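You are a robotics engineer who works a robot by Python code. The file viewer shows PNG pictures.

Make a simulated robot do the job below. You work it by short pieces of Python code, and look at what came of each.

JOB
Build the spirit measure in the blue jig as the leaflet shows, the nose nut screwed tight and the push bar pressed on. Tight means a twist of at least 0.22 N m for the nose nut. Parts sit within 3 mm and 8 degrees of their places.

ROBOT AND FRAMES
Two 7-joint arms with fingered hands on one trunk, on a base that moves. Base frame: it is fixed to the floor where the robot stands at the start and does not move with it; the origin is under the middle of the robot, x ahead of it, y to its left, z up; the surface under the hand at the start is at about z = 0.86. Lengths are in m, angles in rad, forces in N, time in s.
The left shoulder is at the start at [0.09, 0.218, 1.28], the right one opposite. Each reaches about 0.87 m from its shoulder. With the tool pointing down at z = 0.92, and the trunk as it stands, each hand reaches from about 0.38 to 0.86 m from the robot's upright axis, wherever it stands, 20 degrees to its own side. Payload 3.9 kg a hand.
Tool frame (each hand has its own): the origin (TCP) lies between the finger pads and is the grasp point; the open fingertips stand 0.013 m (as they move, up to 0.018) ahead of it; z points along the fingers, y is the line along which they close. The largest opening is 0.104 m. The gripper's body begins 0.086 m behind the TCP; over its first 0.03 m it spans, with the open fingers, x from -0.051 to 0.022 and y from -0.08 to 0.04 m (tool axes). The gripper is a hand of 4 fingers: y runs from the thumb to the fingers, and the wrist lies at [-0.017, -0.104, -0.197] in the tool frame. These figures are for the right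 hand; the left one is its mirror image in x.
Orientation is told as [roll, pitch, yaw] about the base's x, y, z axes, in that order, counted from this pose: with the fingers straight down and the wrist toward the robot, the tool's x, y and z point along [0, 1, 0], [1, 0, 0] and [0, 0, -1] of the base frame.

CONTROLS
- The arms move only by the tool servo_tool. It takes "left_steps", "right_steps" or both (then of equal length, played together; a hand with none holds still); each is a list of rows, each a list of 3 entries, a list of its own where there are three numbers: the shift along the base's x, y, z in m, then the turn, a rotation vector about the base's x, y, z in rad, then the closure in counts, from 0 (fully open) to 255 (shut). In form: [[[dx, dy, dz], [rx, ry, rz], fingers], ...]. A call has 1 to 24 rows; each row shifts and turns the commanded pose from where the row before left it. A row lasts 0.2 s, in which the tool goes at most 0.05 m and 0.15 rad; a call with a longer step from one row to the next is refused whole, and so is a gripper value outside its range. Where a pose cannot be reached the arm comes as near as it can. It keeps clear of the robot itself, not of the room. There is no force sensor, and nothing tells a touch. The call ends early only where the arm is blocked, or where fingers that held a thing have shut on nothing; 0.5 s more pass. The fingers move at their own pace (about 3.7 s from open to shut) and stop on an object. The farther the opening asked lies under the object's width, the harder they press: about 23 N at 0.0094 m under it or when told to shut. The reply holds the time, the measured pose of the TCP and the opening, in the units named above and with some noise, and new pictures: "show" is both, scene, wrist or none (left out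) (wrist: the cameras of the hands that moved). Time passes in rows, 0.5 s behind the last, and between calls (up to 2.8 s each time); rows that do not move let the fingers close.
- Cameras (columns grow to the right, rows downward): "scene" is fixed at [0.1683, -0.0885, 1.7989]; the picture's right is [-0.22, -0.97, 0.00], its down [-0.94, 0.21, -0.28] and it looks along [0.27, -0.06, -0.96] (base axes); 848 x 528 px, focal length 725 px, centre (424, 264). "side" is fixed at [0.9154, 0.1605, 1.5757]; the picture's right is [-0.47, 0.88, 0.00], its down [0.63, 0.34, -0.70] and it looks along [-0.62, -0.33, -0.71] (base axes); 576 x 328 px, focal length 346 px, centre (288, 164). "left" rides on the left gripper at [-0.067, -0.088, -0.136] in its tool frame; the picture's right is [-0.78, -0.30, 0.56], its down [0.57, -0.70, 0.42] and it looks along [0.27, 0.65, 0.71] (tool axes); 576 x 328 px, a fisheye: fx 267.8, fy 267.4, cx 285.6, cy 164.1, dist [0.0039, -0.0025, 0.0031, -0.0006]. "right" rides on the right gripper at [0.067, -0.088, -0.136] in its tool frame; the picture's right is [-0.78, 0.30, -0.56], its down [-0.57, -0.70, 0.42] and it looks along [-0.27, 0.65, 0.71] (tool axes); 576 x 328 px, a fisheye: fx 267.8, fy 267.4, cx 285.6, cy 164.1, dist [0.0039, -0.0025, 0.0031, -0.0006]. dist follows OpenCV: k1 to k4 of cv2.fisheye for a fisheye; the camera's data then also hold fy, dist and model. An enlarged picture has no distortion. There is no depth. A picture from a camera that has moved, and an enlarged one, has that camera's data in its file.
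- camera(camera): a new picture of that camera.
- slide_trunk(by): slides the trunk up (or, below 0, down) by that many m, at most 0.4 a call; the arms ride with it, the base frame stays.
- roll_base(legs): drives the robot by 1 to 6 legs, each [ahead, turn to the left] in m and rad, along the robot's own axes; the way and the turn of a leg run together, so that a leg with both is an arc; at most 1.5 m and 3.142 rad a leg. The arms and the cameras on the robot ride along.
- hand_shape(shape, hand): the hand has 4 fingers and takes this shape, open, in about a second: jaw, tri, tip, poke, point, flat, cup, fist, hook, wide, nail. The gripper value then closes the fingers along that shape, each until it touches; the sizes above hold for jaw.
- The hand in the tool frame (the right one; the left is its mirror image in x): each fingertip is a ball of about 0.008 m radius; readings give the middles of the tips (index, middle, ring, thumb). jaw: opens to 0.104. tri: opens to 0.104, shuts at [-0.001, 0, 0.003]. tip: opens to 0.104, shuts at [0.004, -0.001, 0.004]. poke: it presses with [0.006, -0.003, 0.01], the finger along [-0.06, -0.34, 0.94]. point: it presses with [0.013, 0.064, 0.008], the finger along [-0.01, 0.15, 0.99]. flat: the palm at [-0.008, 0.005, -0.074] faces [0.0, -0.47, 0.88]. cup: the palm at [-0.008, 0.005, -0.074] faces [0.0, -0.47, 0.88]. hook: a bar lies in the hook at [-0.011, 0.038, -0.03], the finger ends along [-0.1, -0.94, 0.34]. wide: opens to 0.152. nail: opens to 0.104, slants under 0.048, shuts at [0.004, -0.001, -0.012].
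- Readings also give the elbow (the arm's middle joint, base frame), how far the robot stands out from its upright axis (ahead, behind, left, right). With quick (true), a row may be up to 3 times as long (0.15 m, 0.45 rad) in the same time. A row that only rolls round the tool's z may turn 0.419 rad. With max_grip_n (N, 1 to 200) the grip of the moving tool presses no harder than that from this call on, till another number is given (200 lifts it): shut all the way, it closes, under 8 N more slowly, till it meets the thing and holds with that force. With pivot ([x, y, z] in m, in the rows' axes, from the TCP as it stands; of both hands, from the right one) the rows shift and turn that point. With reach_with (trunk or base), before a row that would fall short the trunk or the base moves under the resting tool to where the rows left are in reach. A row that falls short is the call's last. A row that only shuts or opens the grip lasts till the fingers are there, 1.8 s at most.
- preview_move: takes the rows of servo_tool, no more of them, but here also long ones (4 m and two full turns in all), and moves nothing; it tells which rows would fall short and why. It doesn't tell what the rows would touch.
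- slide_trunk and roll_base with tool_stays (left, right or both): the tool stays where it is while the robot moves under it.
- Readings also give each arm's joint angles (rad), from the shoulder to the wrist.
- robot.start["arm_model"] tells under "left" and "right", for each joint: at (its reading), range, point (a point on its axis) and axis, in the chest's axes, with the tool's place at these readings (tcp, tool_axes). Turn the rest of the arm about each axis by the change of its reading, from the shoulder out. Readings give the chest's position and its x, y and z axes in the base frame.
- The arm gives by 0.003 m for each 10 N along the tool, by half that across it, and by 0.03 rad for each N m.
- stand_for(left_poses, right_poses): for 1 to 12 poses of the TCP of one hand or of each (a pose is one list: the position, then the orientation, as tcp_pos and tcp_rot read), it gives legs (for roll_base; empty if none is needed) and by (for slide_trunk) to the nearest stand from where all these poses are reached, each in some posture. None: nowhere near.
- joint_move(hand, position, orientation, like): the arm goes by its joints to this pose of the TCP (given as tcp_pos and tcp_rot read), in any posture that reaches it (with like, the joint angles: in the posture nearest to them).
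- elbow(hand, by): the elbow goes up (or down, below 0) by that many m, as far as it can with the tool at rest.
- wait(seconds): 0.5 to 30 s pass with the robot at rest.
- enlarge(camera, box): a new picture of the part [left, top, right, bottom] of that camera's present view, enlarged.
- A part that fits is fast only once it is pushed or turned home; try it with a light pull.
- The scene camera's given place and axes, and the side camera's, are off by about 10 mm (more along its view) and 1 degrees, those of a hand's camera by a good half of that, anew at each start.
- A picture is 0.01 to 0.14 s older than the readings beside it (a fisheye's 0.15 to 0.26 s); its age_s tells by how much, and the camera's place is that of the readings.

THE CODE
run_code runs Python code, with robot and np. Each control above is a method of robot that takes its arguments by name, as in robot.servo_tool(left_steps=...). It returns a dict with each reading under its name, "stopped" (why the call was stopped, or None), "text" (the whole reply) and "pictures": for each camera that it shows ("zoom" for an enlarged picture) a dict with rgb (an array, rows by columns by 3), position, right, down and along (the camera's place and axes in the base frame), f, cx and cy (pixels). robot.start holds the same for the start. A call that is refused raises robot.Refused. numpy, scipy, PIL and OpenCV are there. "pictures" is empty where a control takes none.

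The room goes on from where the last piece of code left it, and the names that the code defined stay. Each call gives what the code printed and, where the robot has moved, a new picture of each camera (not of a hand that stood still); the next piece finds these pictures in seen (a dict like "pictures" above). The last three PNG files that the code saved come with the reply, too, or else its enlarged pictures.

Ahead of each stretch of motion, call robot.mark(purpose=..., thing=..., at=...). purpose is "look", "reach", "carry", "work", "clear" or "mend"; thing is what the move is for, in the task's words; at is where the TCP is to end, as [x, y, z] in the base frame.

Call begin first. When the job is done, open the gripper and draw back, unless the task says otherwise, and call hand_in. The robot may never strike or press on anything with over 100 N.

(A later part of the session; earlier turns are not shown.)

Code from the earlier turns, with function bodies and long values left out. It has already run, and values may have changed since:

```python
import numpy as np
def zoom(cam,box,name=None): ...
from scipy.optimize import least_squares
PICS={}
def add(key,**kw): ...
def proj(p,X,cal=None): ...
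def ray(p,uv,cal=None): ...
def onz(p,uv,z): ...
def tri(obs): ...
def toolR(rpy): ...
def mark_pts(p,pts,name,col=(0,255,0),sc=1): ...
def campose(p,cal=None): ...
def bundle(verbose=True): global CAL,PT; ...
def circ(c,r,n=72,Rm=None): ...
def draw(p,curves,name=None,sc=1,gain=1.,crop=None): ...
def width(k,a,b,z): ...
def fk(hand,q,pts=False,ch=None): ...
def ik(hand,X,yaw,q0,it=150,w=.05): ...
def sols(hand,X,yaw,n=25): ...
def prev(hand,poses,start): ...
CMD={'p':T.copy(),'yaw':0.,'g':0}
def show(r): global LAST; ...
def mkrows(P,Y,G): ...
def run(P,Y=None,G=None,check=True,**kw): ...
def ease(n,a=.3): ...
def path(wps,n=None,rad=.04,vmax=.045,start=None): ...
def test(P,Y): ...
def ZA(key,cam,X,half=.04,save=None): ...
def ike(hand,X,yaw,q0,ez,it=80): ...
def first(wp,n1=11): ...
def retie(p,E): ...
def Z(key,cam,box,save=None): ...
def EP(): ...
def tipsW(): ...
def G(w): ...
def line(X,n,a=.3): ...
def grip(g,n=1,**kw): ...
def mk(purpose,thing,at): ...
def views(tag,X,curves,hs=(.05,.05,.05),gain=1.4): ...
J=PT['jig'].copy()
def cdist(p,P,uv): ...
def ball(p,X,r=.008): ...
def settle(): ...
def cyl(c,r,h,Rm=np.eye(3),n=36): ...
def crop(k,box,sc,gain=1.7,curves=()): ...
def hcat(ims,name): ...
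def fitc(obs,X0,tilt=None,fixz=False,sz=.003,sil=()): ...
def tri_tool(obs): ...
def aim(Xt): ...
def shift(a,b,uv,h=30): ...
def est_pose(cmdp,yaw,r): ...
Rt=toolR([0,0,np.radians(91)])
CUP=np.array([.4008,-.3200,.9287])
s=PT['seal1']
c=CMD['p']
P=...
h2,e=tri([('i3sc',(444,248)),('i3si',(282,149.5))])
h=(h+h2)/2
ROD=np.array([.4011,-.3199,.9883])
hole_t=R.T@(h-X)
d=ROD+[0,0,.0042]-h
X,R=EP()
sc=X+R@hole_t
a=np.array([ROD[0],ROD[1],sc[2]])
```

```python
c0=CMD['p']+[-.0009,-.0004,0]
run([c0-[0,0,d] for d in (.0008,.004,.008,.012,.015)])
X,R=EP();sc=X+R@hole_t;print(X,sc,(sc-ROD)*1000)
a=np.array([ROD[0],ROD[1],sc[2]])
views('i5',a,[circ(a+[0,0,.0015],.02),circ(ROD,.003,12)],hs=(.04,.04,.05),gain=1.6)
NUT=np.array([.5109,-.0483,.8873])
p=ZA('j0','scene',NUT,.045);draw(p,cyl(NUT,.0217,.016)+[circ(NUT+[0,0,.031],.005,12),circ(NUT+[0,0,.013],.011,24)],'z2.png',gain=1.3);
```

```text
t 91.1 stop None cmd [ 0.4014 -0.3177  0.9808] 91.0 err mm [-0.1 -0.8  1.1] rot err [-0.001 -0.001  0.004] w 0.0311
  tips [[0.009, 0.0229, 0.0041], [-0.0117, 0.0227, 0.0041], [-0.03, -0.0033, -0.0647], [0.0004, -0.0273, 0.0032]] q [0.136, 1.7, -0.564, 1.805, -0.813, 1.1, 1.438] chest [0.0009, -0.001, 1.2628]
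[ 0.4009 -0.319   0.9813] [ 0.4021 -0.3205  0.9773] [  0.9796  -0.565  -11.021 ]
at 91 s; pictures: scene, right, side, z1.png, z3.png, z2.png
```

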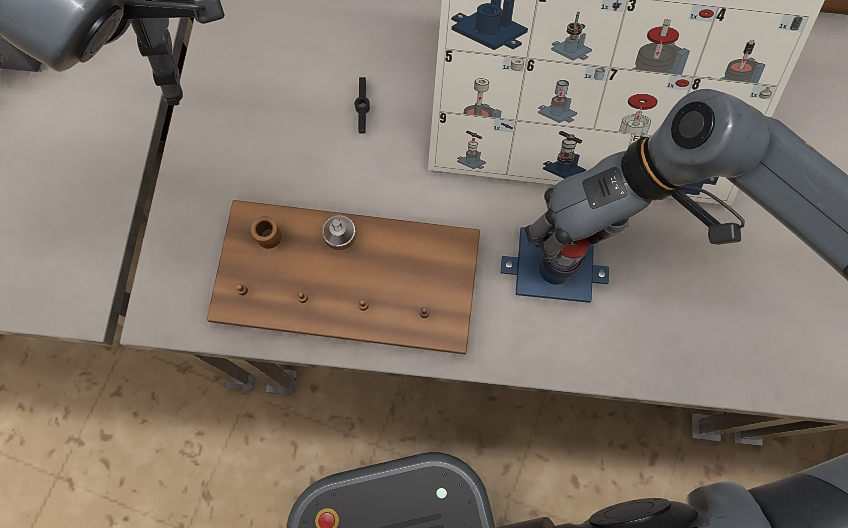

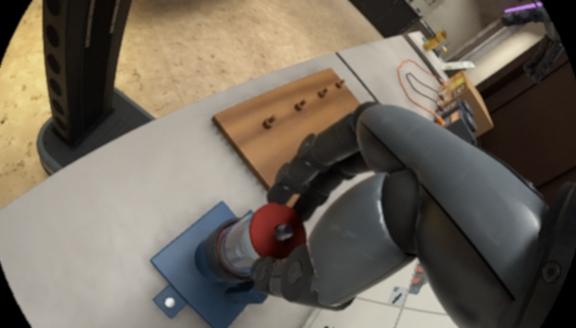

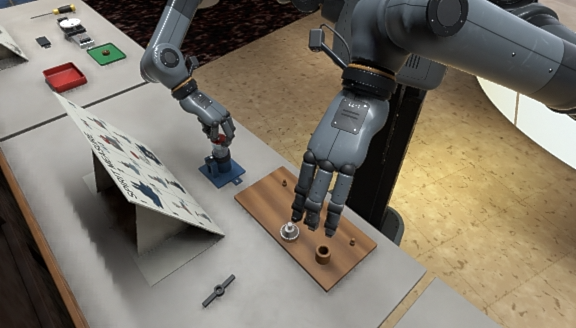

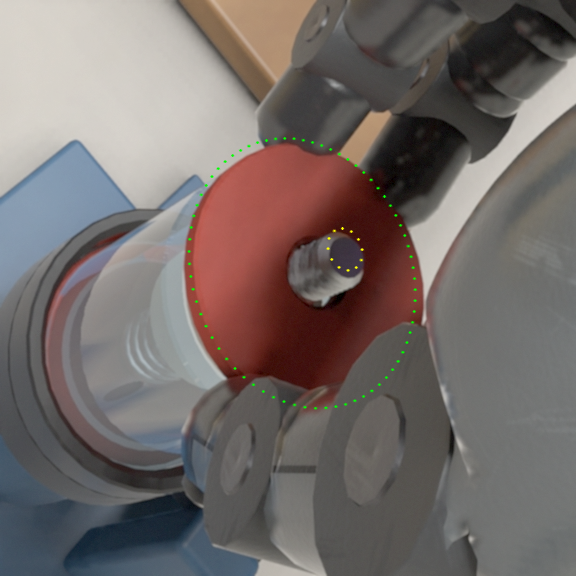

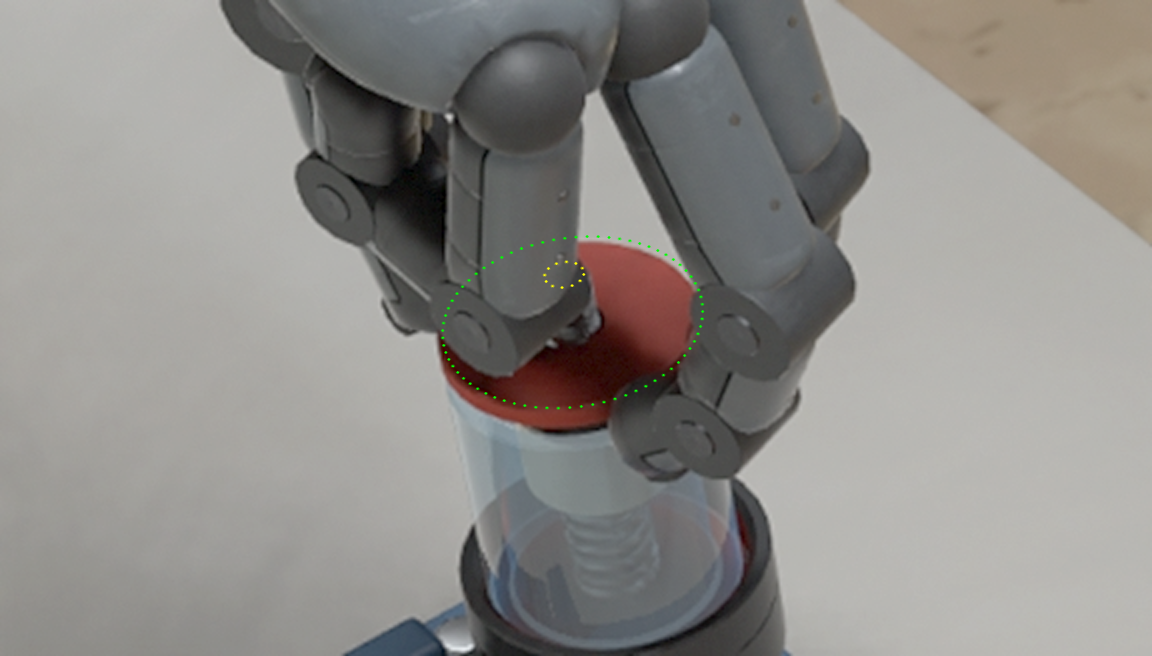

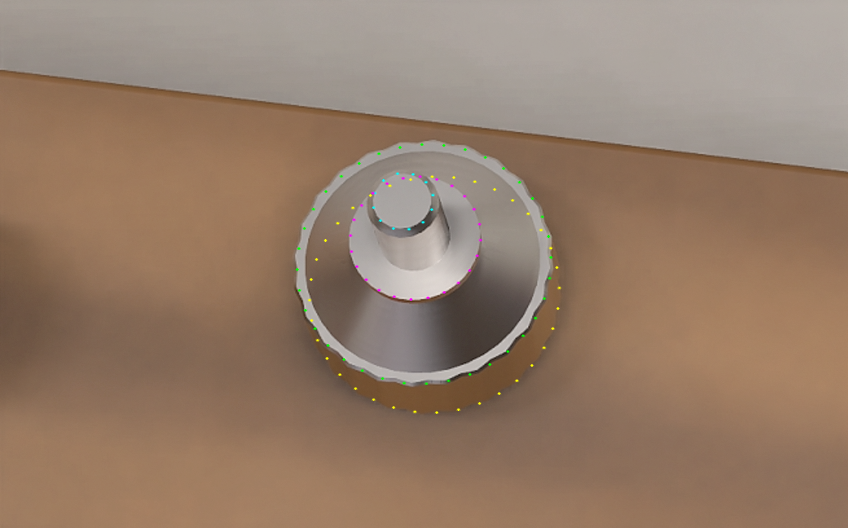

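```python
mk('clear','second red seal',[ROD[0],ROD[1],1.015])
grip(G(.057))
tgt=np.array([NUT[0],NUT[1],.8868])-Rt@np.array([-.001,-.0003,0])
mk('reach','nose nut',tgt)
c=CMD['p'];t=tgt+[0,0,.002]
run(path([[c[0],c[1],1.026],[.44,-.22,1.01],[t[0],t[1],.965],t],n=14,rad=.025));settle()
print(EP()[0],tgt);tw=tipsW();print(tw)
ims=[]
for cam,h in (('right',.045),('scene',.045)):
    k='j1'+cam[:2];ZA(k,cam,NUT,h);ims.append(draw(k,[ball(k,t) for t in tw]+cyl(NUT,.0217,.016),gain=1.4))
hcat(ims,'z1.png')
cv=[circ(CUP,.0247),circ(ROD,.003,12)]+cyl([CUP[0],CUP[1],.9725],.02,.003)
p=ZA('j1sd','scene',ROD-[0,0,.035],.045);draw(p,cv,'z2.png',gain=1.3)
p=ZA('j1sj','side',ROD-[0,0,.035],.055);draw(p,cv,'z3.png',sc=2,gain=1.3);
```

```text
t 92.7 stop None cmd [ 0.4014 -0.3177  0.9808] 91.0 err mm [-0.2 -0.6  1.3] rot err [-0.001 -0.001  0.004] w 0.058
  tips [[0.0107, 0.0362, 0.0035], [-0.0109, 0.0363, 0.0045], [-0.0303, -0.008, -0.055], [0.0005, -0.0376, 0.0029]] q [0.136, 1.7, -0.562, 1.806, -0.813, 1.1, 1.438] chest [0.0009, -0.001, 1.2628]
t 96.0 stop None cmd [ 0.5099 -0.048   0.8888] 91.0 err mm [ 1.4 -0.2  1.4] rot err [-0.001 -0.003  0.006] w 0.0582
  tips [[0.0107, 0.0362, 0.0035], [-0.0109, 0.0363, 0.0045], [-0.0295, -0.0071, -0.054], [0.0005, -0.0376, 0.0029]] q [0.791, 0.798, -1.007, 1.401, -1.424, 1.019, 2.007] chest [0.0008, -0.0012, 1.2628]
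t 96.5 stop None cmd [ 0.5099 -0.048   0.8888] 91.0 err mm [ 1.5 -0.1  1.4] rot err [-0.001 -0.003  0.004] w 0.0582
  tips [[0.0107, 0.0362, 0.0035], [-0.0109, 0.0363, 0.0045], [-0.0295, -0.0071, -0.054], [0.0005, -0.0376, 0.0029]] q [0.791, 0.799, -1.007, 1.403, -1.424, 1.019, 2.007] chest [0.0009, -0.001, 1.2628]
[ 0.5121 -0.0474  0.8908] [ 0.5099 -0.048   0.8868]
[array([ 0.5006, -0.0115,  0.8874]), array([ 0.5222, -0.0109,  0.8864]), array([ 0.5417, -0.054 ,  0.9448]), array([ 0.5124, -0.085 ,  0.8878])]
at 96 s; pictures: scene, right, side, z1.png, z2.png, z3.png
```

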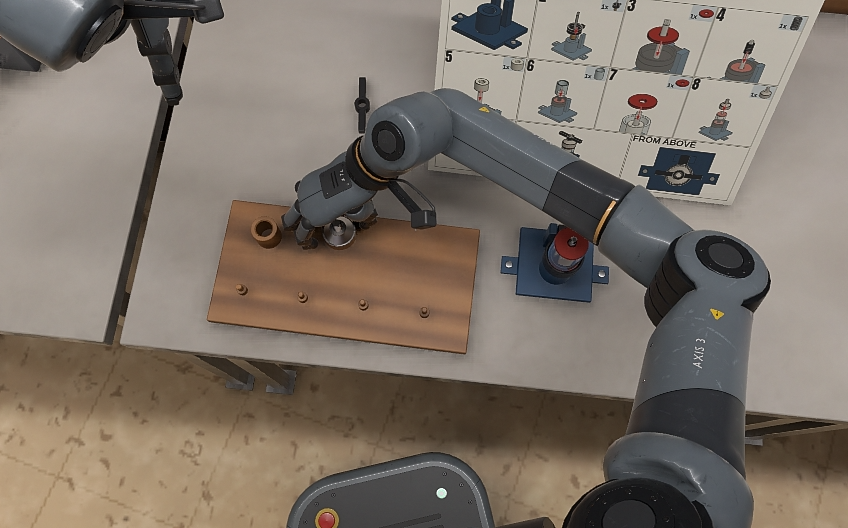

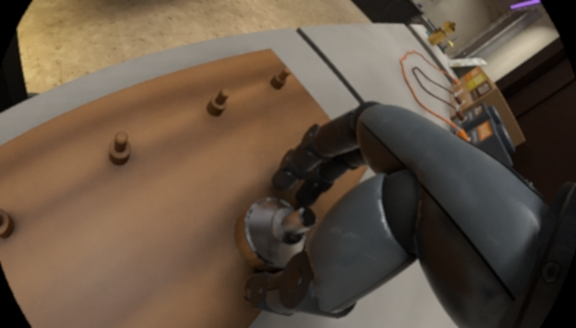

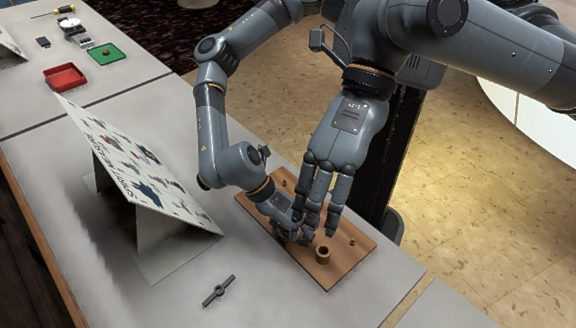

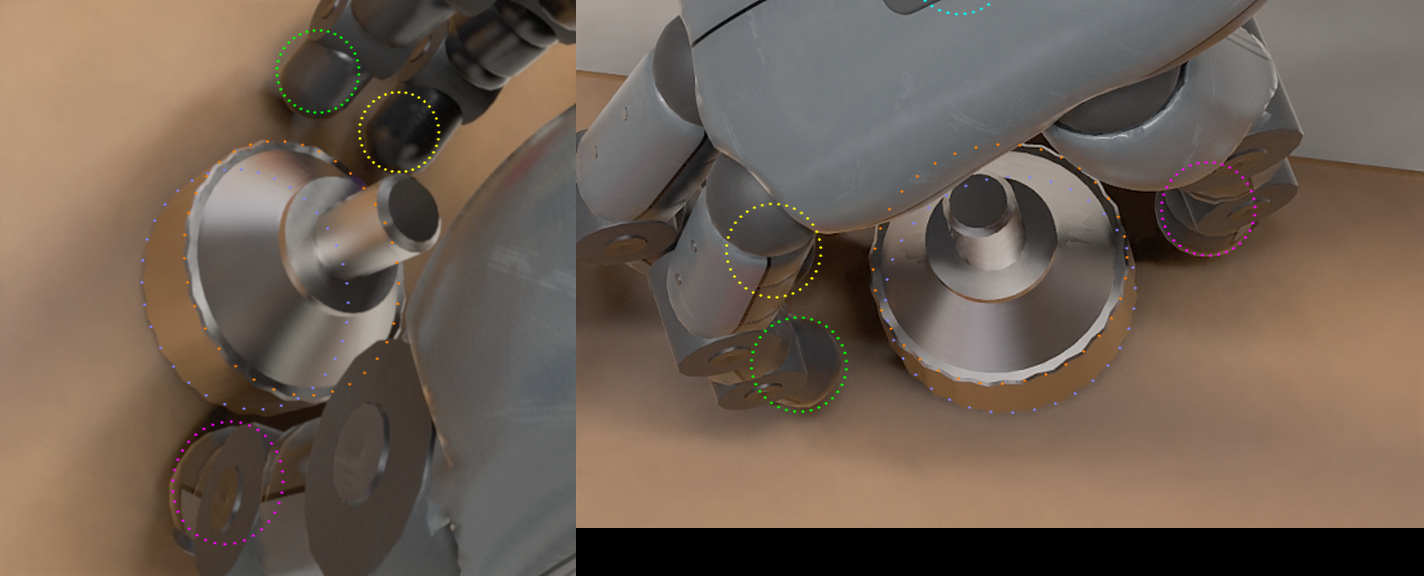

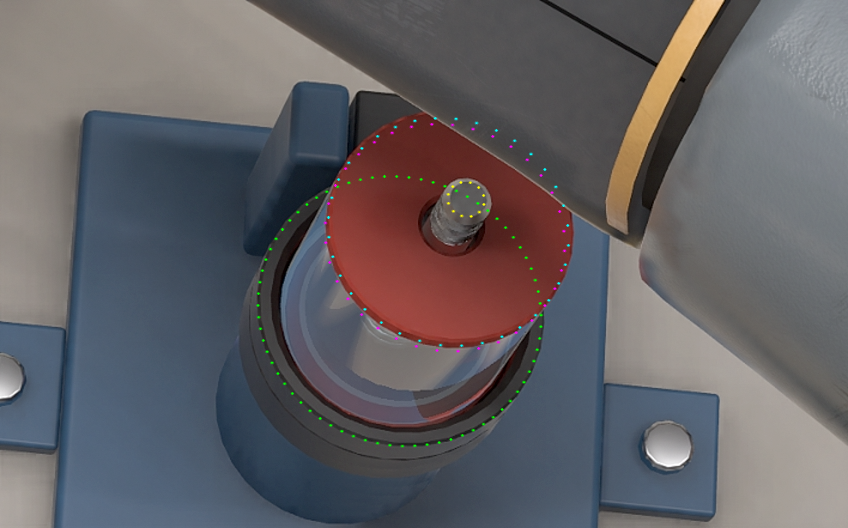

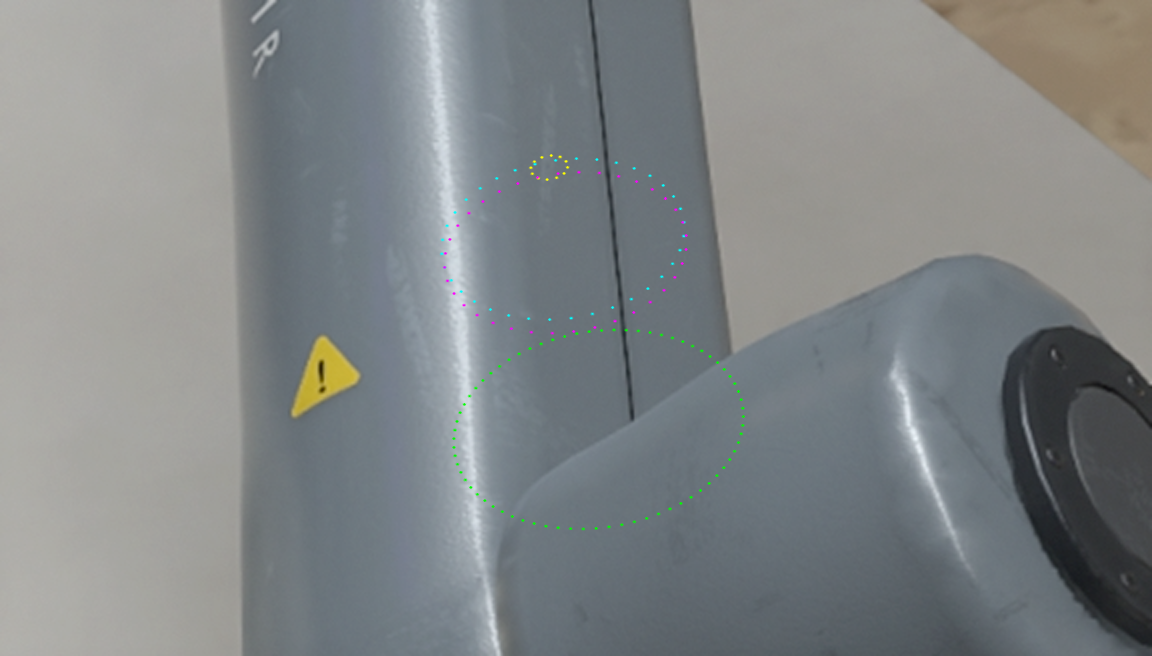

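```python
c=CMD['p']+[-.0012,-.001,-.0044]
run([c,c],G=[G(.054),255],check=False,max_grip_n=12);settle()
X,R=EP();print(X,R.T@(NUT-X))
ims=[]
for cam,h in (('right',.045),('scene',.045)):
    k='j2'+cam[:2];ZA(k,cam,NUT,h);ims.append(draw(k,cyl(NUT,.0217,.016)+[circ(NUT+[0,0,.031],.005,12)],gain=1.4))
hcat(ims,'z1.png')
c=CMD['p']
for y0,y1 in ((180,20),(195,15),(210,10)):
    prev('right',[([c[0],c[1],.96],91),([ROD[0],ROD[1],1.02],y0),([ROD[0],ROD[1],.995],y0),([ROD[0],ROD[1],.99],(y0+y1)/2),([ROD[0],ROD[1],.99],y1),([ROD[0],ROD[1],.99],(y0+y1)/2),([ROD[0],ROD[1],.99],y0)],(c,91))
```

```text
t 98.5 stop None cmd [ 0.5087 -0.049   0.8844] 91.0 err mm [0.9 1.6 2.1] rot err [-0.001 -0.003  0.004] w 0.0345
  tips [[0.0087, 0.0226, 0.0035], [-0.0113, 0.0215, 0.0029], [-0.0304, -0.0067, -0.059], [-0.0018, -0.0299, 0.0036]] q [0.784, 0.799, -1.009, 1.403, -1.424, 1.014, 2.002] chest [0.0005, -0.0009, 1.2628]
t 99.0 stop None cmd [ 0.5087 -0.049   0.8844] 91.0 err mm [1.  1.5 2.1] rot err [-0.001 -0.004  0.004] w 0.0343
  tips [[0.0087, 0.0226, 0.0035], [-0.0113, 0.0215, 0.0029], [-0.029, -0.0061, -0.0636], [-0.0018, -0.0299, 0.0036]] q [0.782, 0.799, -1.009, 1.401, -1.422, 1.014, 2.0] chest [0.0001, 0.0001, 1.2627]
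[ 0.5102 -0.0481  0.8865] [-0.0007 -0.0002 -0.0008]
every row is in reach
every row is in reach
every row is in reach
at 99 s; pictures: scene, right, side, z1.png
```

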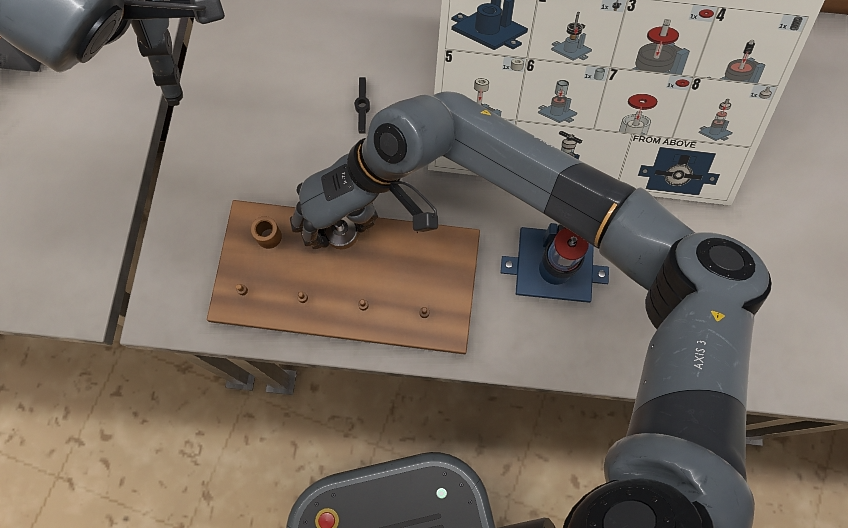

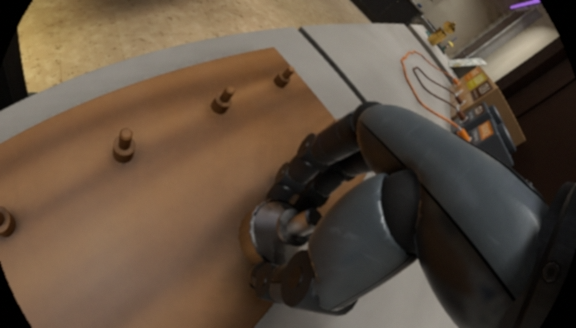

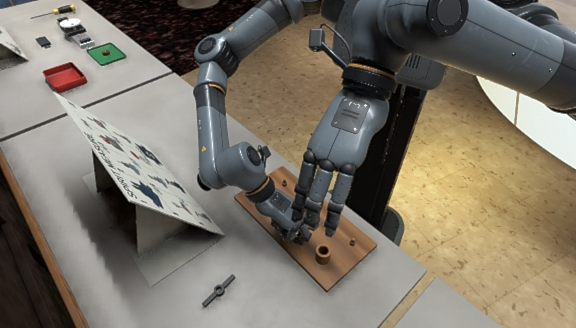

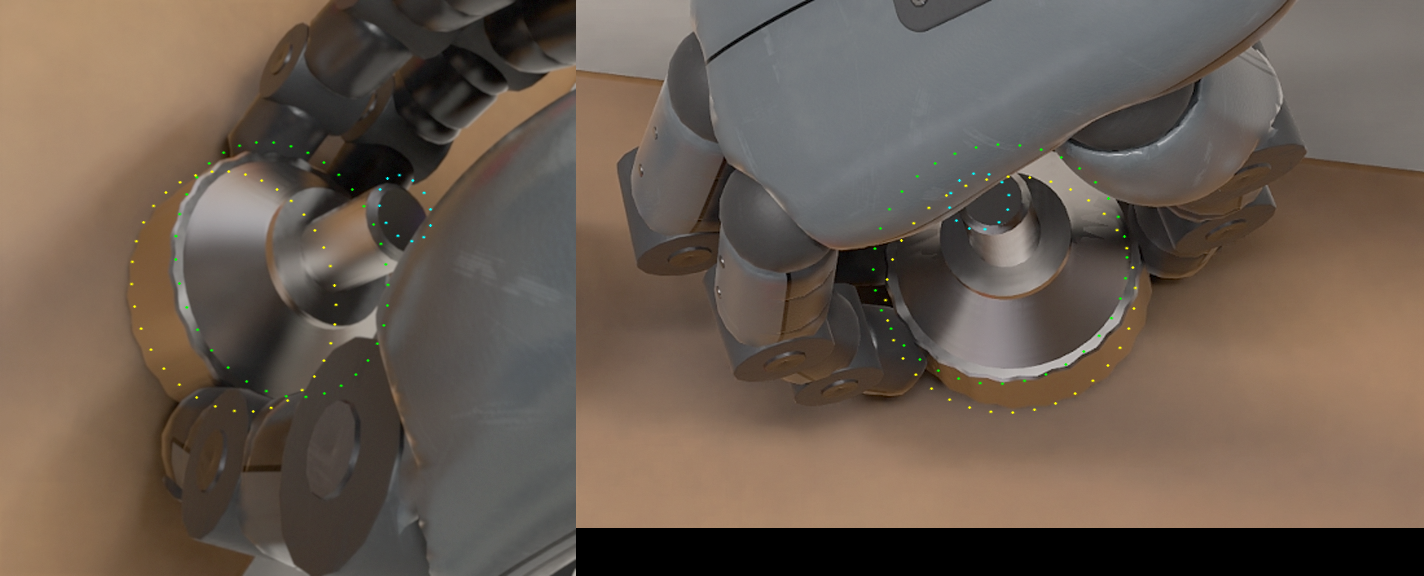

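```python
nut_t=np.array([-.0008,-.0025,-.0008])
Rn=toolR([0,0,np.radians(200)]);e=np.array([ROD[0],ROD[1],1.0155])-Rn@nut_t
mk('carry','nose nut',[e[0],e[1],.995])
c=CMD['p']
P=np.vstack([[c+[0,0,.005]],path([[c[0],c[1],.95],[.425,-.25,1.026],[e[0],e[1],1.026],e],n=16,rad=.035,start=c+[0,0,.011])])
Y=np.r_[91,91+109*ease(15,.12),200]
run(P,Y);settle()
X,R=EP();st=X+R@nut_t;print(X,st)
def nutm(c,Rm=np.eye(3)):return cyl(c,.0217,.016,Rm)+[circ(c+Rm[:,2]*.031,.005,12,Rm),circ(c+Rm[:,2]*.013,.011,24,Rm)]
views('j3',st-[0,0,.012],nutm(st)+[circ(ROD,.003,12),circ([CUP[0],CUP[1],.9725],.02),circ(CUP,.0247)],hs=(.05,.05,.06),gain=1.4)
```

```text
t 102.8 stop None cmd [ 0.399  -0.3215  1.0147] 200.0 err mm [ 1.3  2.6 -0.4] rot err [ 0.002 -0.003 -6.284] w 0.0324
  tips [[0.0087, 0.0229, 0.0038], [-0.0113, 0.0215, 0.0029], [-0.0302, -0.0038, -0.0652], [0.0002, -0.0302, 0.0027]] q [1.166, 1.421, -1.349, 1.749, -1.375, 1.923, 0.229] chest [0.0001, 0.0003, 1.2621]
t 103.3 stop None cmd [ 0.399  -0.3215  1.0147] 200.0 err mm [ 1.3  2.7 -0.3] rot err [ 0.004 -0.003 -6.286] w 0.033
  tips [[0.0087, 0.0229, 0.0038], [-0.0113, 0.0215, 0.0029], [-0.0302, -0.0038, -0.0652], [0.0002, -0.0302, 0.0027]] q [1.166, 1.421, -1.349, 1.749, -1.374, 1.923, 0.229] chest [-0.0, 0.0001, 1.2621]
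[ 0.3999 -0.3191  1.0153] [ 0.402  -0.3175  1.0161]
at 103 s; pictures: scene, right, side, z1.png, z2.png, z3.png
```

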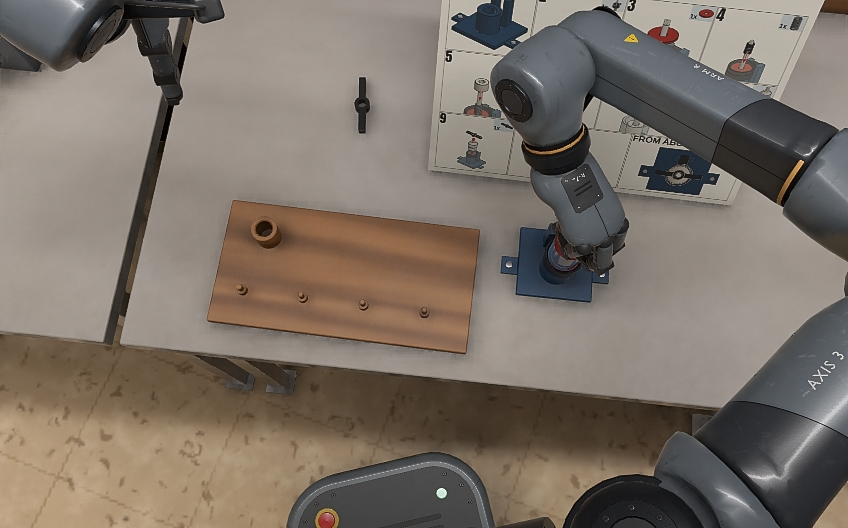

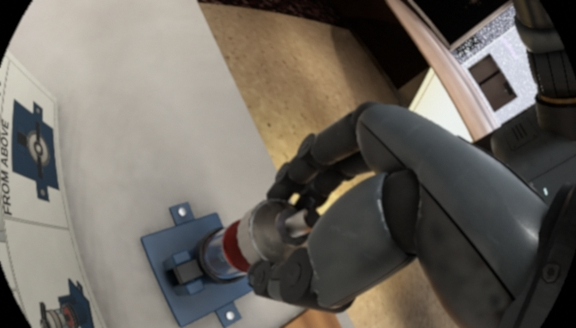

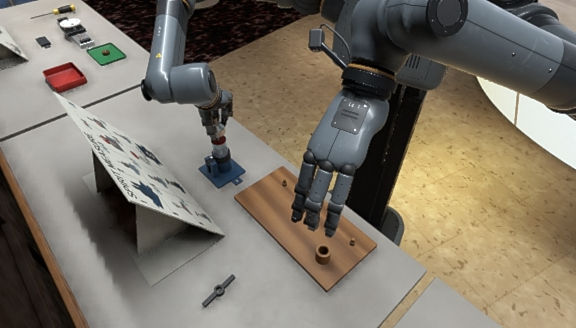

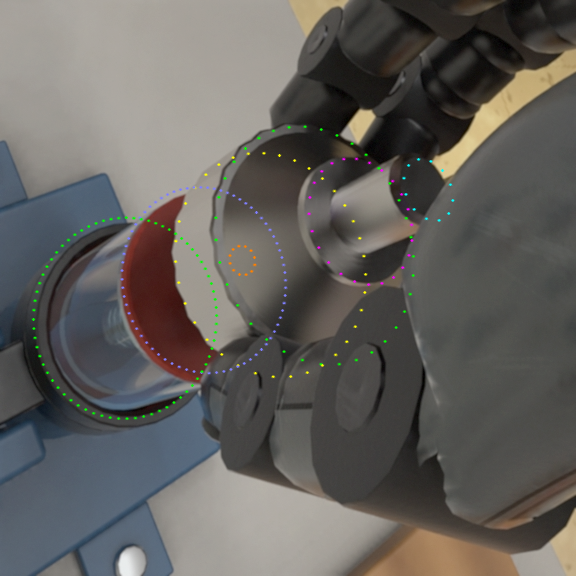

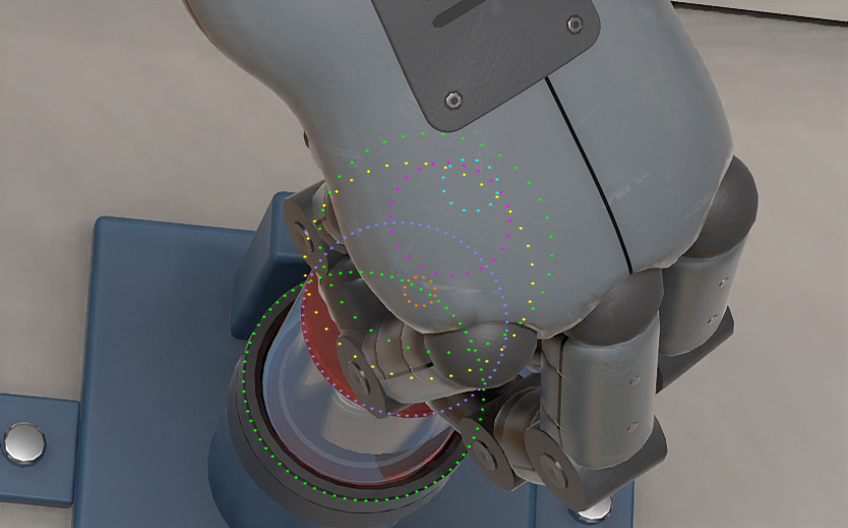

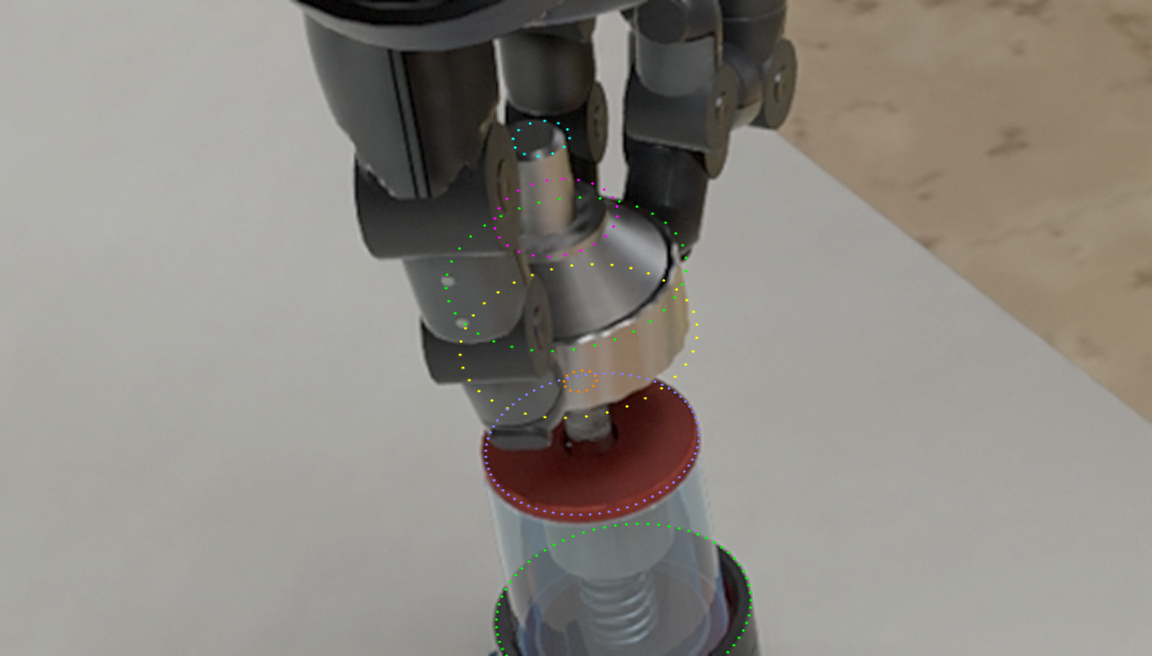

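```python
p=ZA('j3w','right',[J[0],J[1],.88],.085);print(proj(p,PT['scL']),proj(p,PT['scR']))
draw(p,[PT['scL'],PT['scR'],circ(CUP,.0247)],'z1.png',sc=2,gain=1.4)
hcat([crop('j3ri',(100,100,480,400),2.5,gain=1.6)],'z2.png')
hcat([crop('j3si',(220,50,370,280),4,gain=1.6)],'z3.png')
```

```text
[387.1751 433.1295] [261.9638 101.8691]
at 103 s; pictures: z1.png, z2.png, z3.png
```

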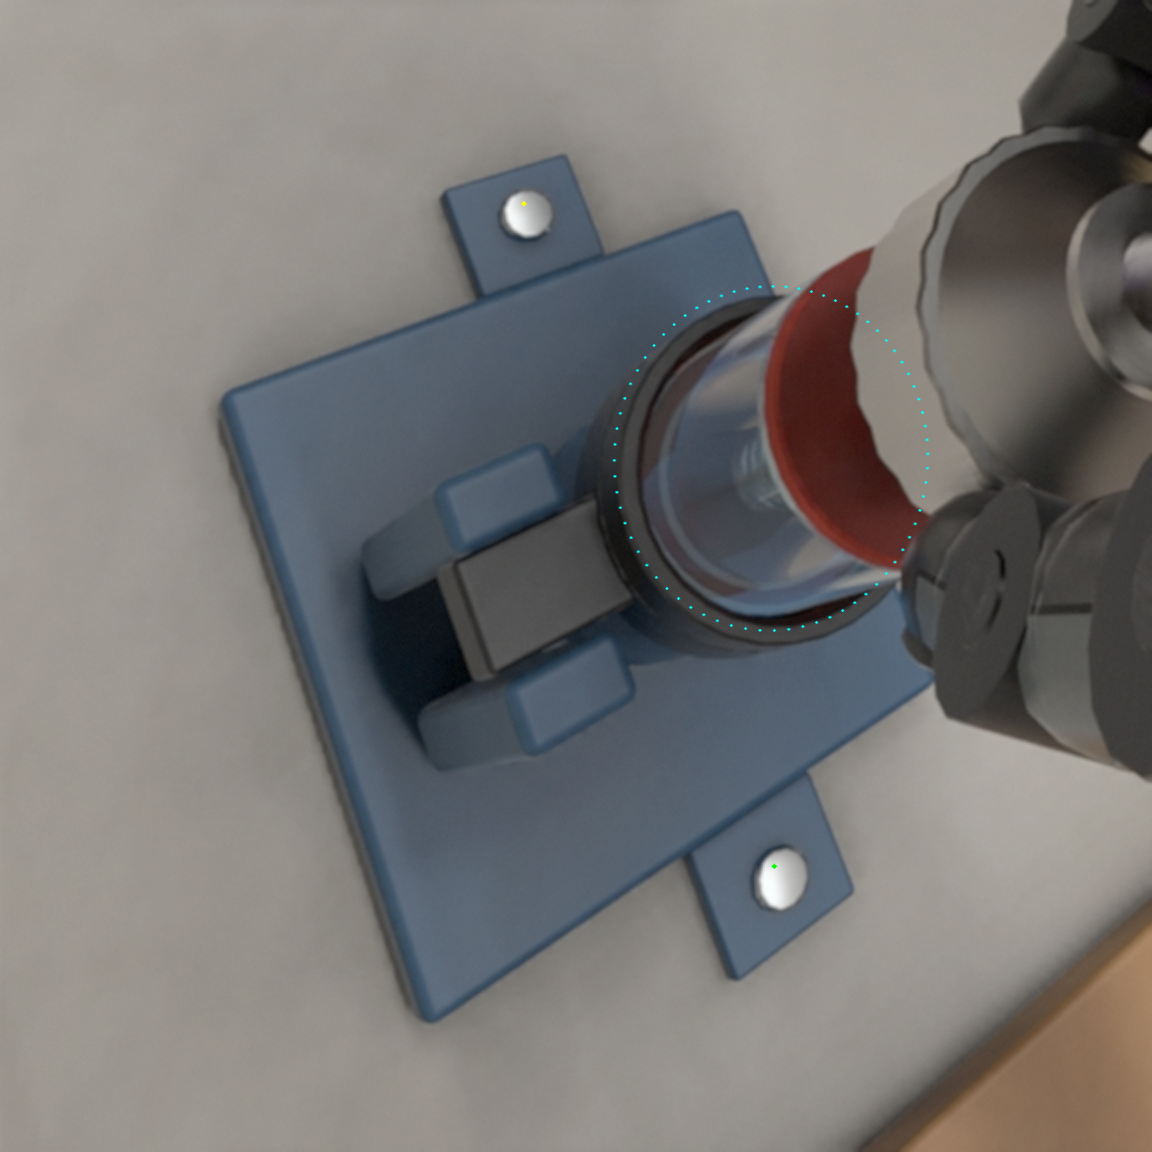

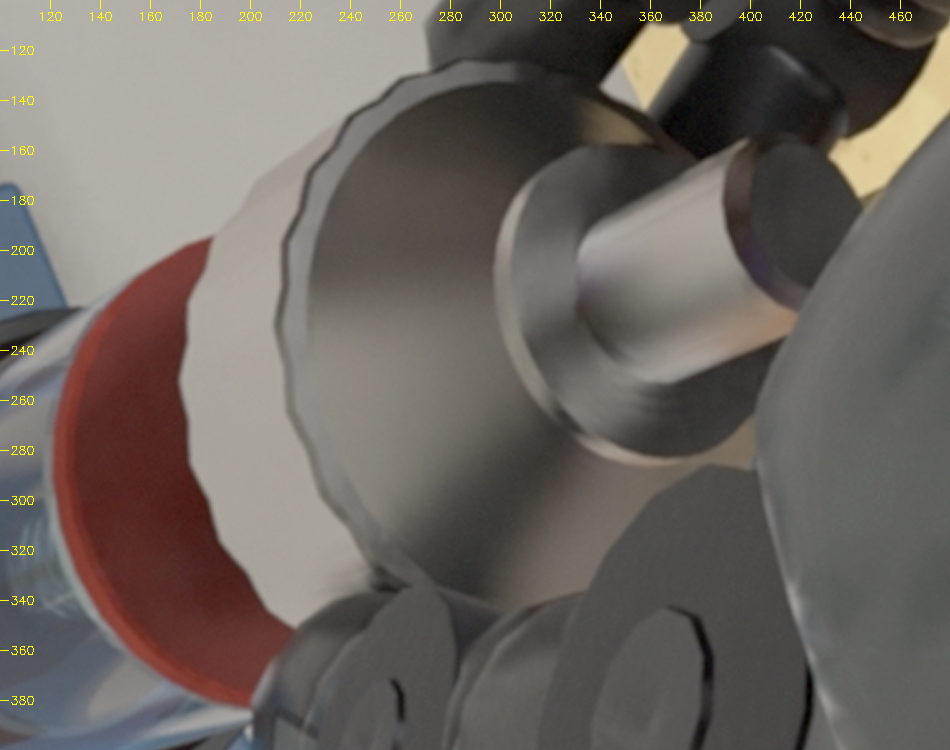

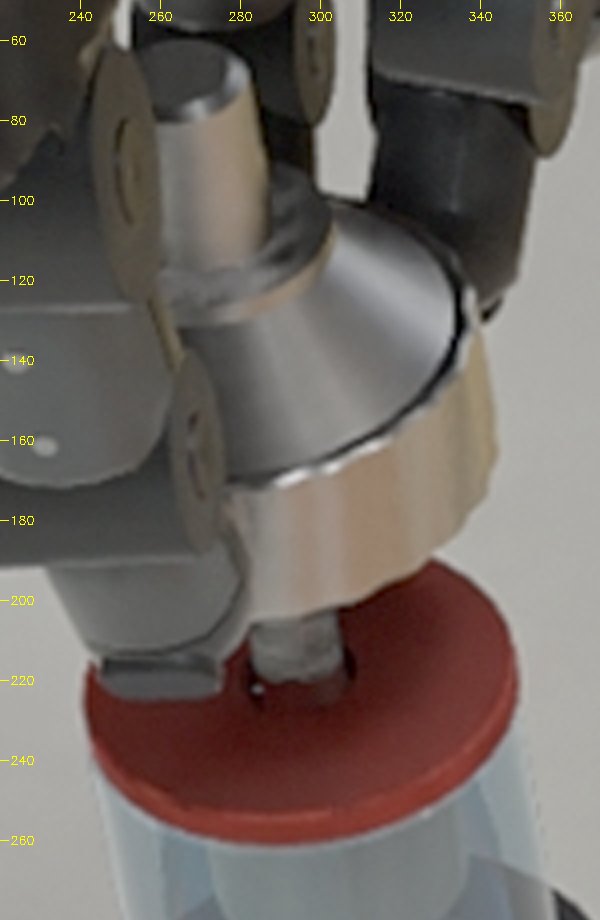

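```python
def tie(keys,pts=(),circs=()):
    "shift the hand camera's place (same for all keys) so that fixed landmarks fit"
    P0=[PICS[k]['position'].copy() for k in keys]
    def res(d):
        for k,p0 in zip(keys,P0):PICS[k]['position']=p0+d
        r=[]
        for k,X,uv in pts:r+=list(proj(PICS[k],X)-uv)
        for k,c,rad,U in circs:r+=[cdist(PICS[k],circ(c,rad,144),np.array(u,float)) for u in U]
        return np.r_[r,d/.0012]
    s=least_squares(res,np.zeros(3),x_scale=.001);res(s.x);print('tie',(s.x*1000).round(1),s.fun.round(1));return s.x
dd=tie(['j3w','j3ri'],[('j3w',PT['scR'],(263.5,107)),('j3w',PT['scL'],(390.5,439))],[('j3w',CUP+[.0003,0,0],.0249,[(387.5,148),(310,230),(385,322)])])
print(tri([('j3ri',(423,186)),('j3si',(265.5,68.5))]))
c,Rm=fitc([('j3ri',.0217,0,[(290,124),(213,228),(238,305)]),('j3ri',.0217,-.016,[(173,252),(200,335)]),('j3ri',.0111,.0131,[(304,210),(355,157),(368,283)]),('j3ri',.0049,.0309,[(400,180),(415,155),(430,216)]),
 ('j3si',.0217,0,[(287,171),(339,128),(325,153)]),('j3si',.0217,-.016,[(290,204),(344,162),(325,192)]),('j3si',.0111,.0131,[(303,105),(272,127)]),('j3si',.0049,.0309,[(267,60),(279.5,67),(265,77)])],st,tilt=.1)
bot=c-Rm[:,2]*.016;ROD=np.array([.4012,-.3199,.9883]);print(bot,(bot-ROD)*1000);print('in tool',R.T@(c-X-dd))
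hcat([crop('j3ri',(100,100,480,400),2,gain=1.6,curves=nutm(c,Rm)),crop('j3si',(220,50,370,280),3,gain=1.6,curves=nutm(c,Rm))],'z1.png')
```

```text
tie [-0.4 -1.9 -0.3] [ 1.  -1.  -0.3 -0.8  0.3 -0.6 -0.8 -0.3 -1.5 -0.2]
(array([ 0.4015, -0.3202,  1.0462]), [np.float64(0.07), np.float64(0.07)])
fit [ 0.4017 -0.32    1.0158] tilt deg [ 0.5 -0.1] res [ 1.  -0.8 -1.8 -0.4  1.5  1.3 -1.2  0.9 -0.3  0.9 -0.  -0.6  1.  -1.  -1.8  0.2 -0.5 -0.7  1.1 -1.2  0.6  1.2]
[ 0.4017 -0.3199  0.9998] [ 0.526   0.0277 11.4773]
in tool [-0.0001 -0.0024 -0.0007]
at 103 s; pictures: z1.png
```

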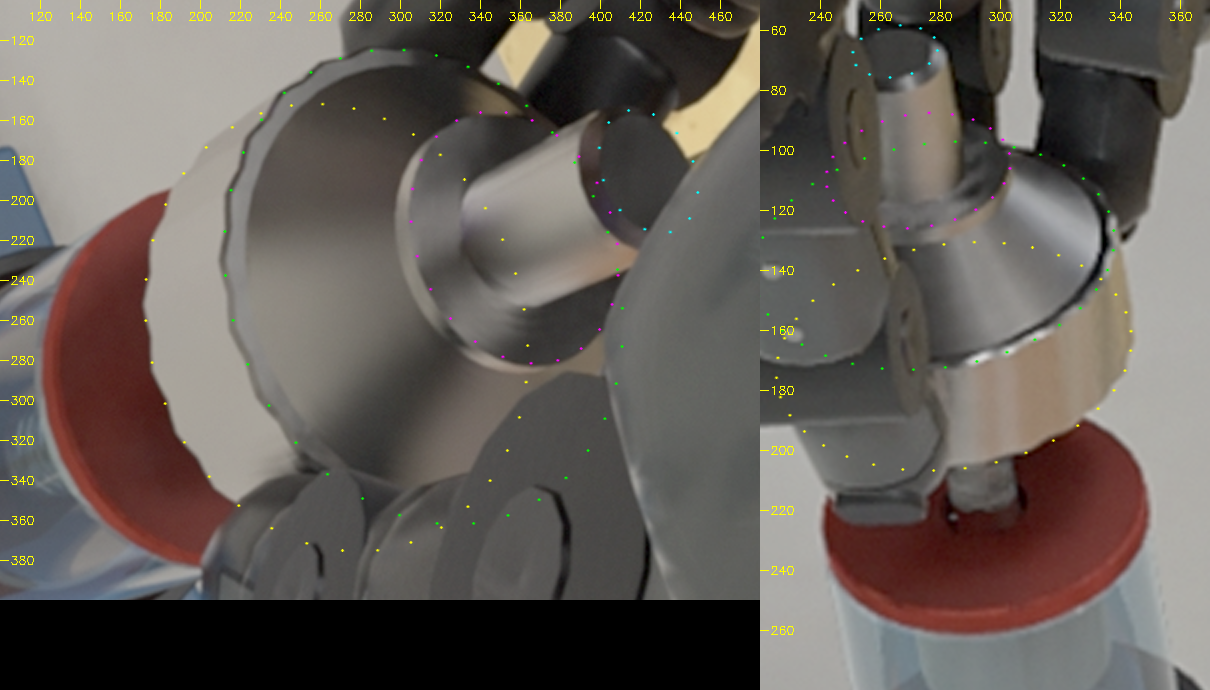

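```python
c_prev=c.copy();cmd_prev=CMD['p'].copy();nut_t=np.array([-.0004,-.0024,-.0007])
c0=CMD['p']+[-.0004,0,0]
run([c0-[0,0,d] for d in (.004,.009,.0125,.0155)]);settle()
X,R=EP();print(X,X+dd+R@nut_t)
a=np.array([ROD[0],ROD[1],c_prev[2]-.0155])
def nutview(tag,a):
    ims=[]
    for cam,h,sc in (('right',.05,1.15),('side',.055,2)):
        k=tag+cam[:2];ZA(k,cam,[ROD[0],ROD[1],.99],h);ims.append(draw(k,nutm(a)+[circ([CUP[0]+.0004,CUP[1],.9725],.02),circ(CUP,.0247)],sc=sc,gain=1.5,crop=None if cam=='right' else (130,0,450,328)))
    hcat(ims,'z1.png')
nutview('j4',a)
```

```text
t 104.4 stop None cmd [ 0.3986 -0.3215  0.9992] 200.0 err mm [0.8 0.7 1.7] rot err [ 0.004 -0.003 -6.286] w 0.0324
  tips [[0.0087, 0.0229, 0.0038], [-0.0113, 0.0215, 0.0029], [-0.0302, -0.0038, -0.0652], [0.0002, -0.0302, 0.0027]] q [1.145, 1.407, -1.36, 1.737, -1.391, 1.899, 0.225] chest [-0.0, 0.0002, 1.2621]
t 104.9 stop None cmd [ 0.3986 -0.3215  0.9992] 200.0 err mm [0.7 0.8 1.7] rot err [ 0.004 -0.003 -6.286] w 0.0324
  tips [[0.0087, 0.0229, 0.0038], [-0.0113, 0.0215, 0.0029], [-0.0302, -0.0038, -0.0652], [0.0002, -0.0302, 0.0027]] q [1.145, 1.407, -1.358, 1.738, -1.393, 1.899, 0.225] chest [-0.0, 0.0002, 1.2621]
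[ 0.3994 -0.3205  1.0012] [ 0.4011 -0.3212  1.0016]
at 105 s; pictures: scene, right, side, z1.png
```

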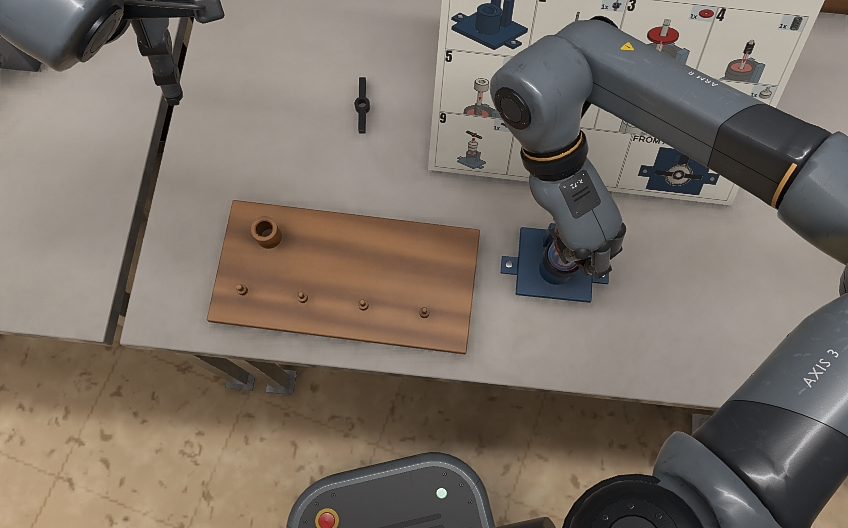

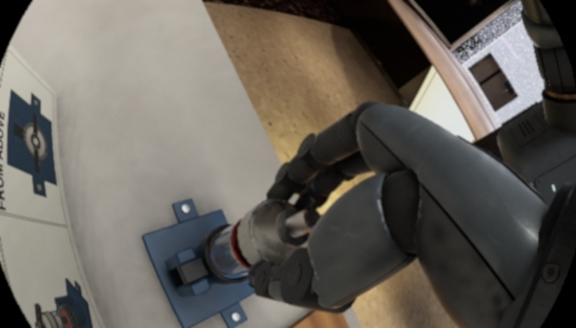

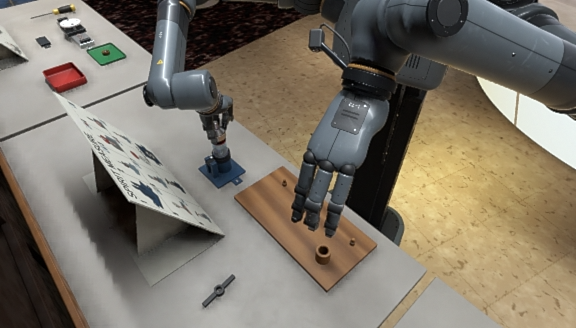

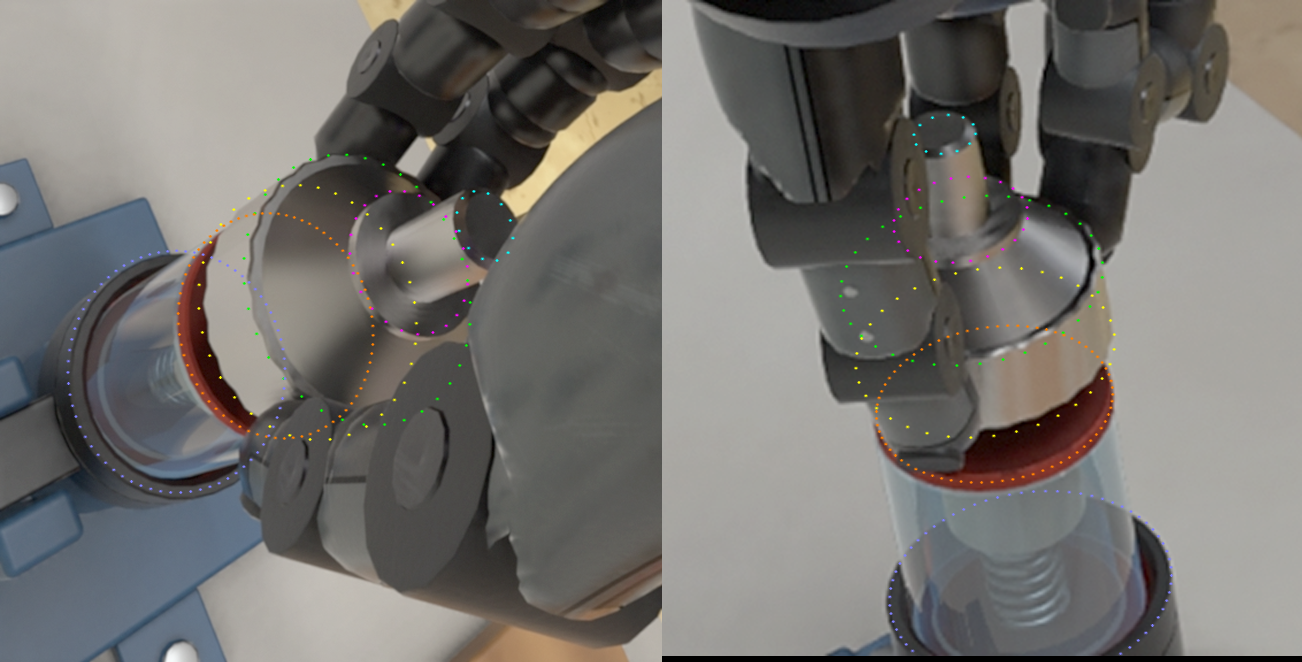

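```python
c0=CMD['p']+[0,.0004,0]
run([c0-[0,0,d] for d in (.0025,.005)]);settle()
X,R=EP();print(X,X+dd+R@nut_t)
a=np.array([ROD[0],ROD[1],1.0012-.005]);nutview('j5',a)
print('nut in side',shift(PICS['j4si'],PICS['j5si'],(310,175),18),'thumb',shift(PICS['j4si'],PICS['j5si'],(228,155),18),'px per 5mm',proj(PICS['j5si'],a)-proj(PICS['j5si'],a+[0,0,.005]))
```

```text
t 105.8 stop None cmd [ 0.3986 -0.3211  0.9942] 200.0 err mm [ 0.9  1.3 -0. ] rot err [ 0.002 -0.003 -6.286] w 0.0324
  tips [[0.0087, 0.0229, 0.0038], [-0.0108, 0.0217, 0.0038], [-0.0302, -0.0038, -0.0652], [0.0002, -0.0302, 0.0027]] q [1.134, 1.401, -1.363, 1.737, -1.4, 1.887, 0.225] chest [0.0001, 0.0001, 1.2621]
t 106.3 stop None cmd [ 0.3986 -0.3211  0.9942] 200.0 err mm [1.  1.2 0.1] rot err [ 0.004 -0.003 -6.286] w 0.0324
  tips [[0.0087, 0.0229, 0.0038], [-0.0108, 0.0217, 0.0038], [-0.0302, -0.0038, -0.0652], [0.0002, -0.0302, 0.0027]] q [1.134, 1.401, -1.363, 1.735, -1.4, 1.887, 0.225] chest [-0.0, 0.0001, 1.2621]
[ 0.3986 -0.3204  0.9942] [ 0.4003 -0.321   0.9947]
nut in side (array([ 4.4121, 14.1226], dtype=float32), 0.92) thumb (array([ 5.0406, 14.1673], dtype=float32), 0.97) px per 5mm [ 2.1391 11.367 ]
at 106 s; pictures: scene, right, side, z1.png
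```

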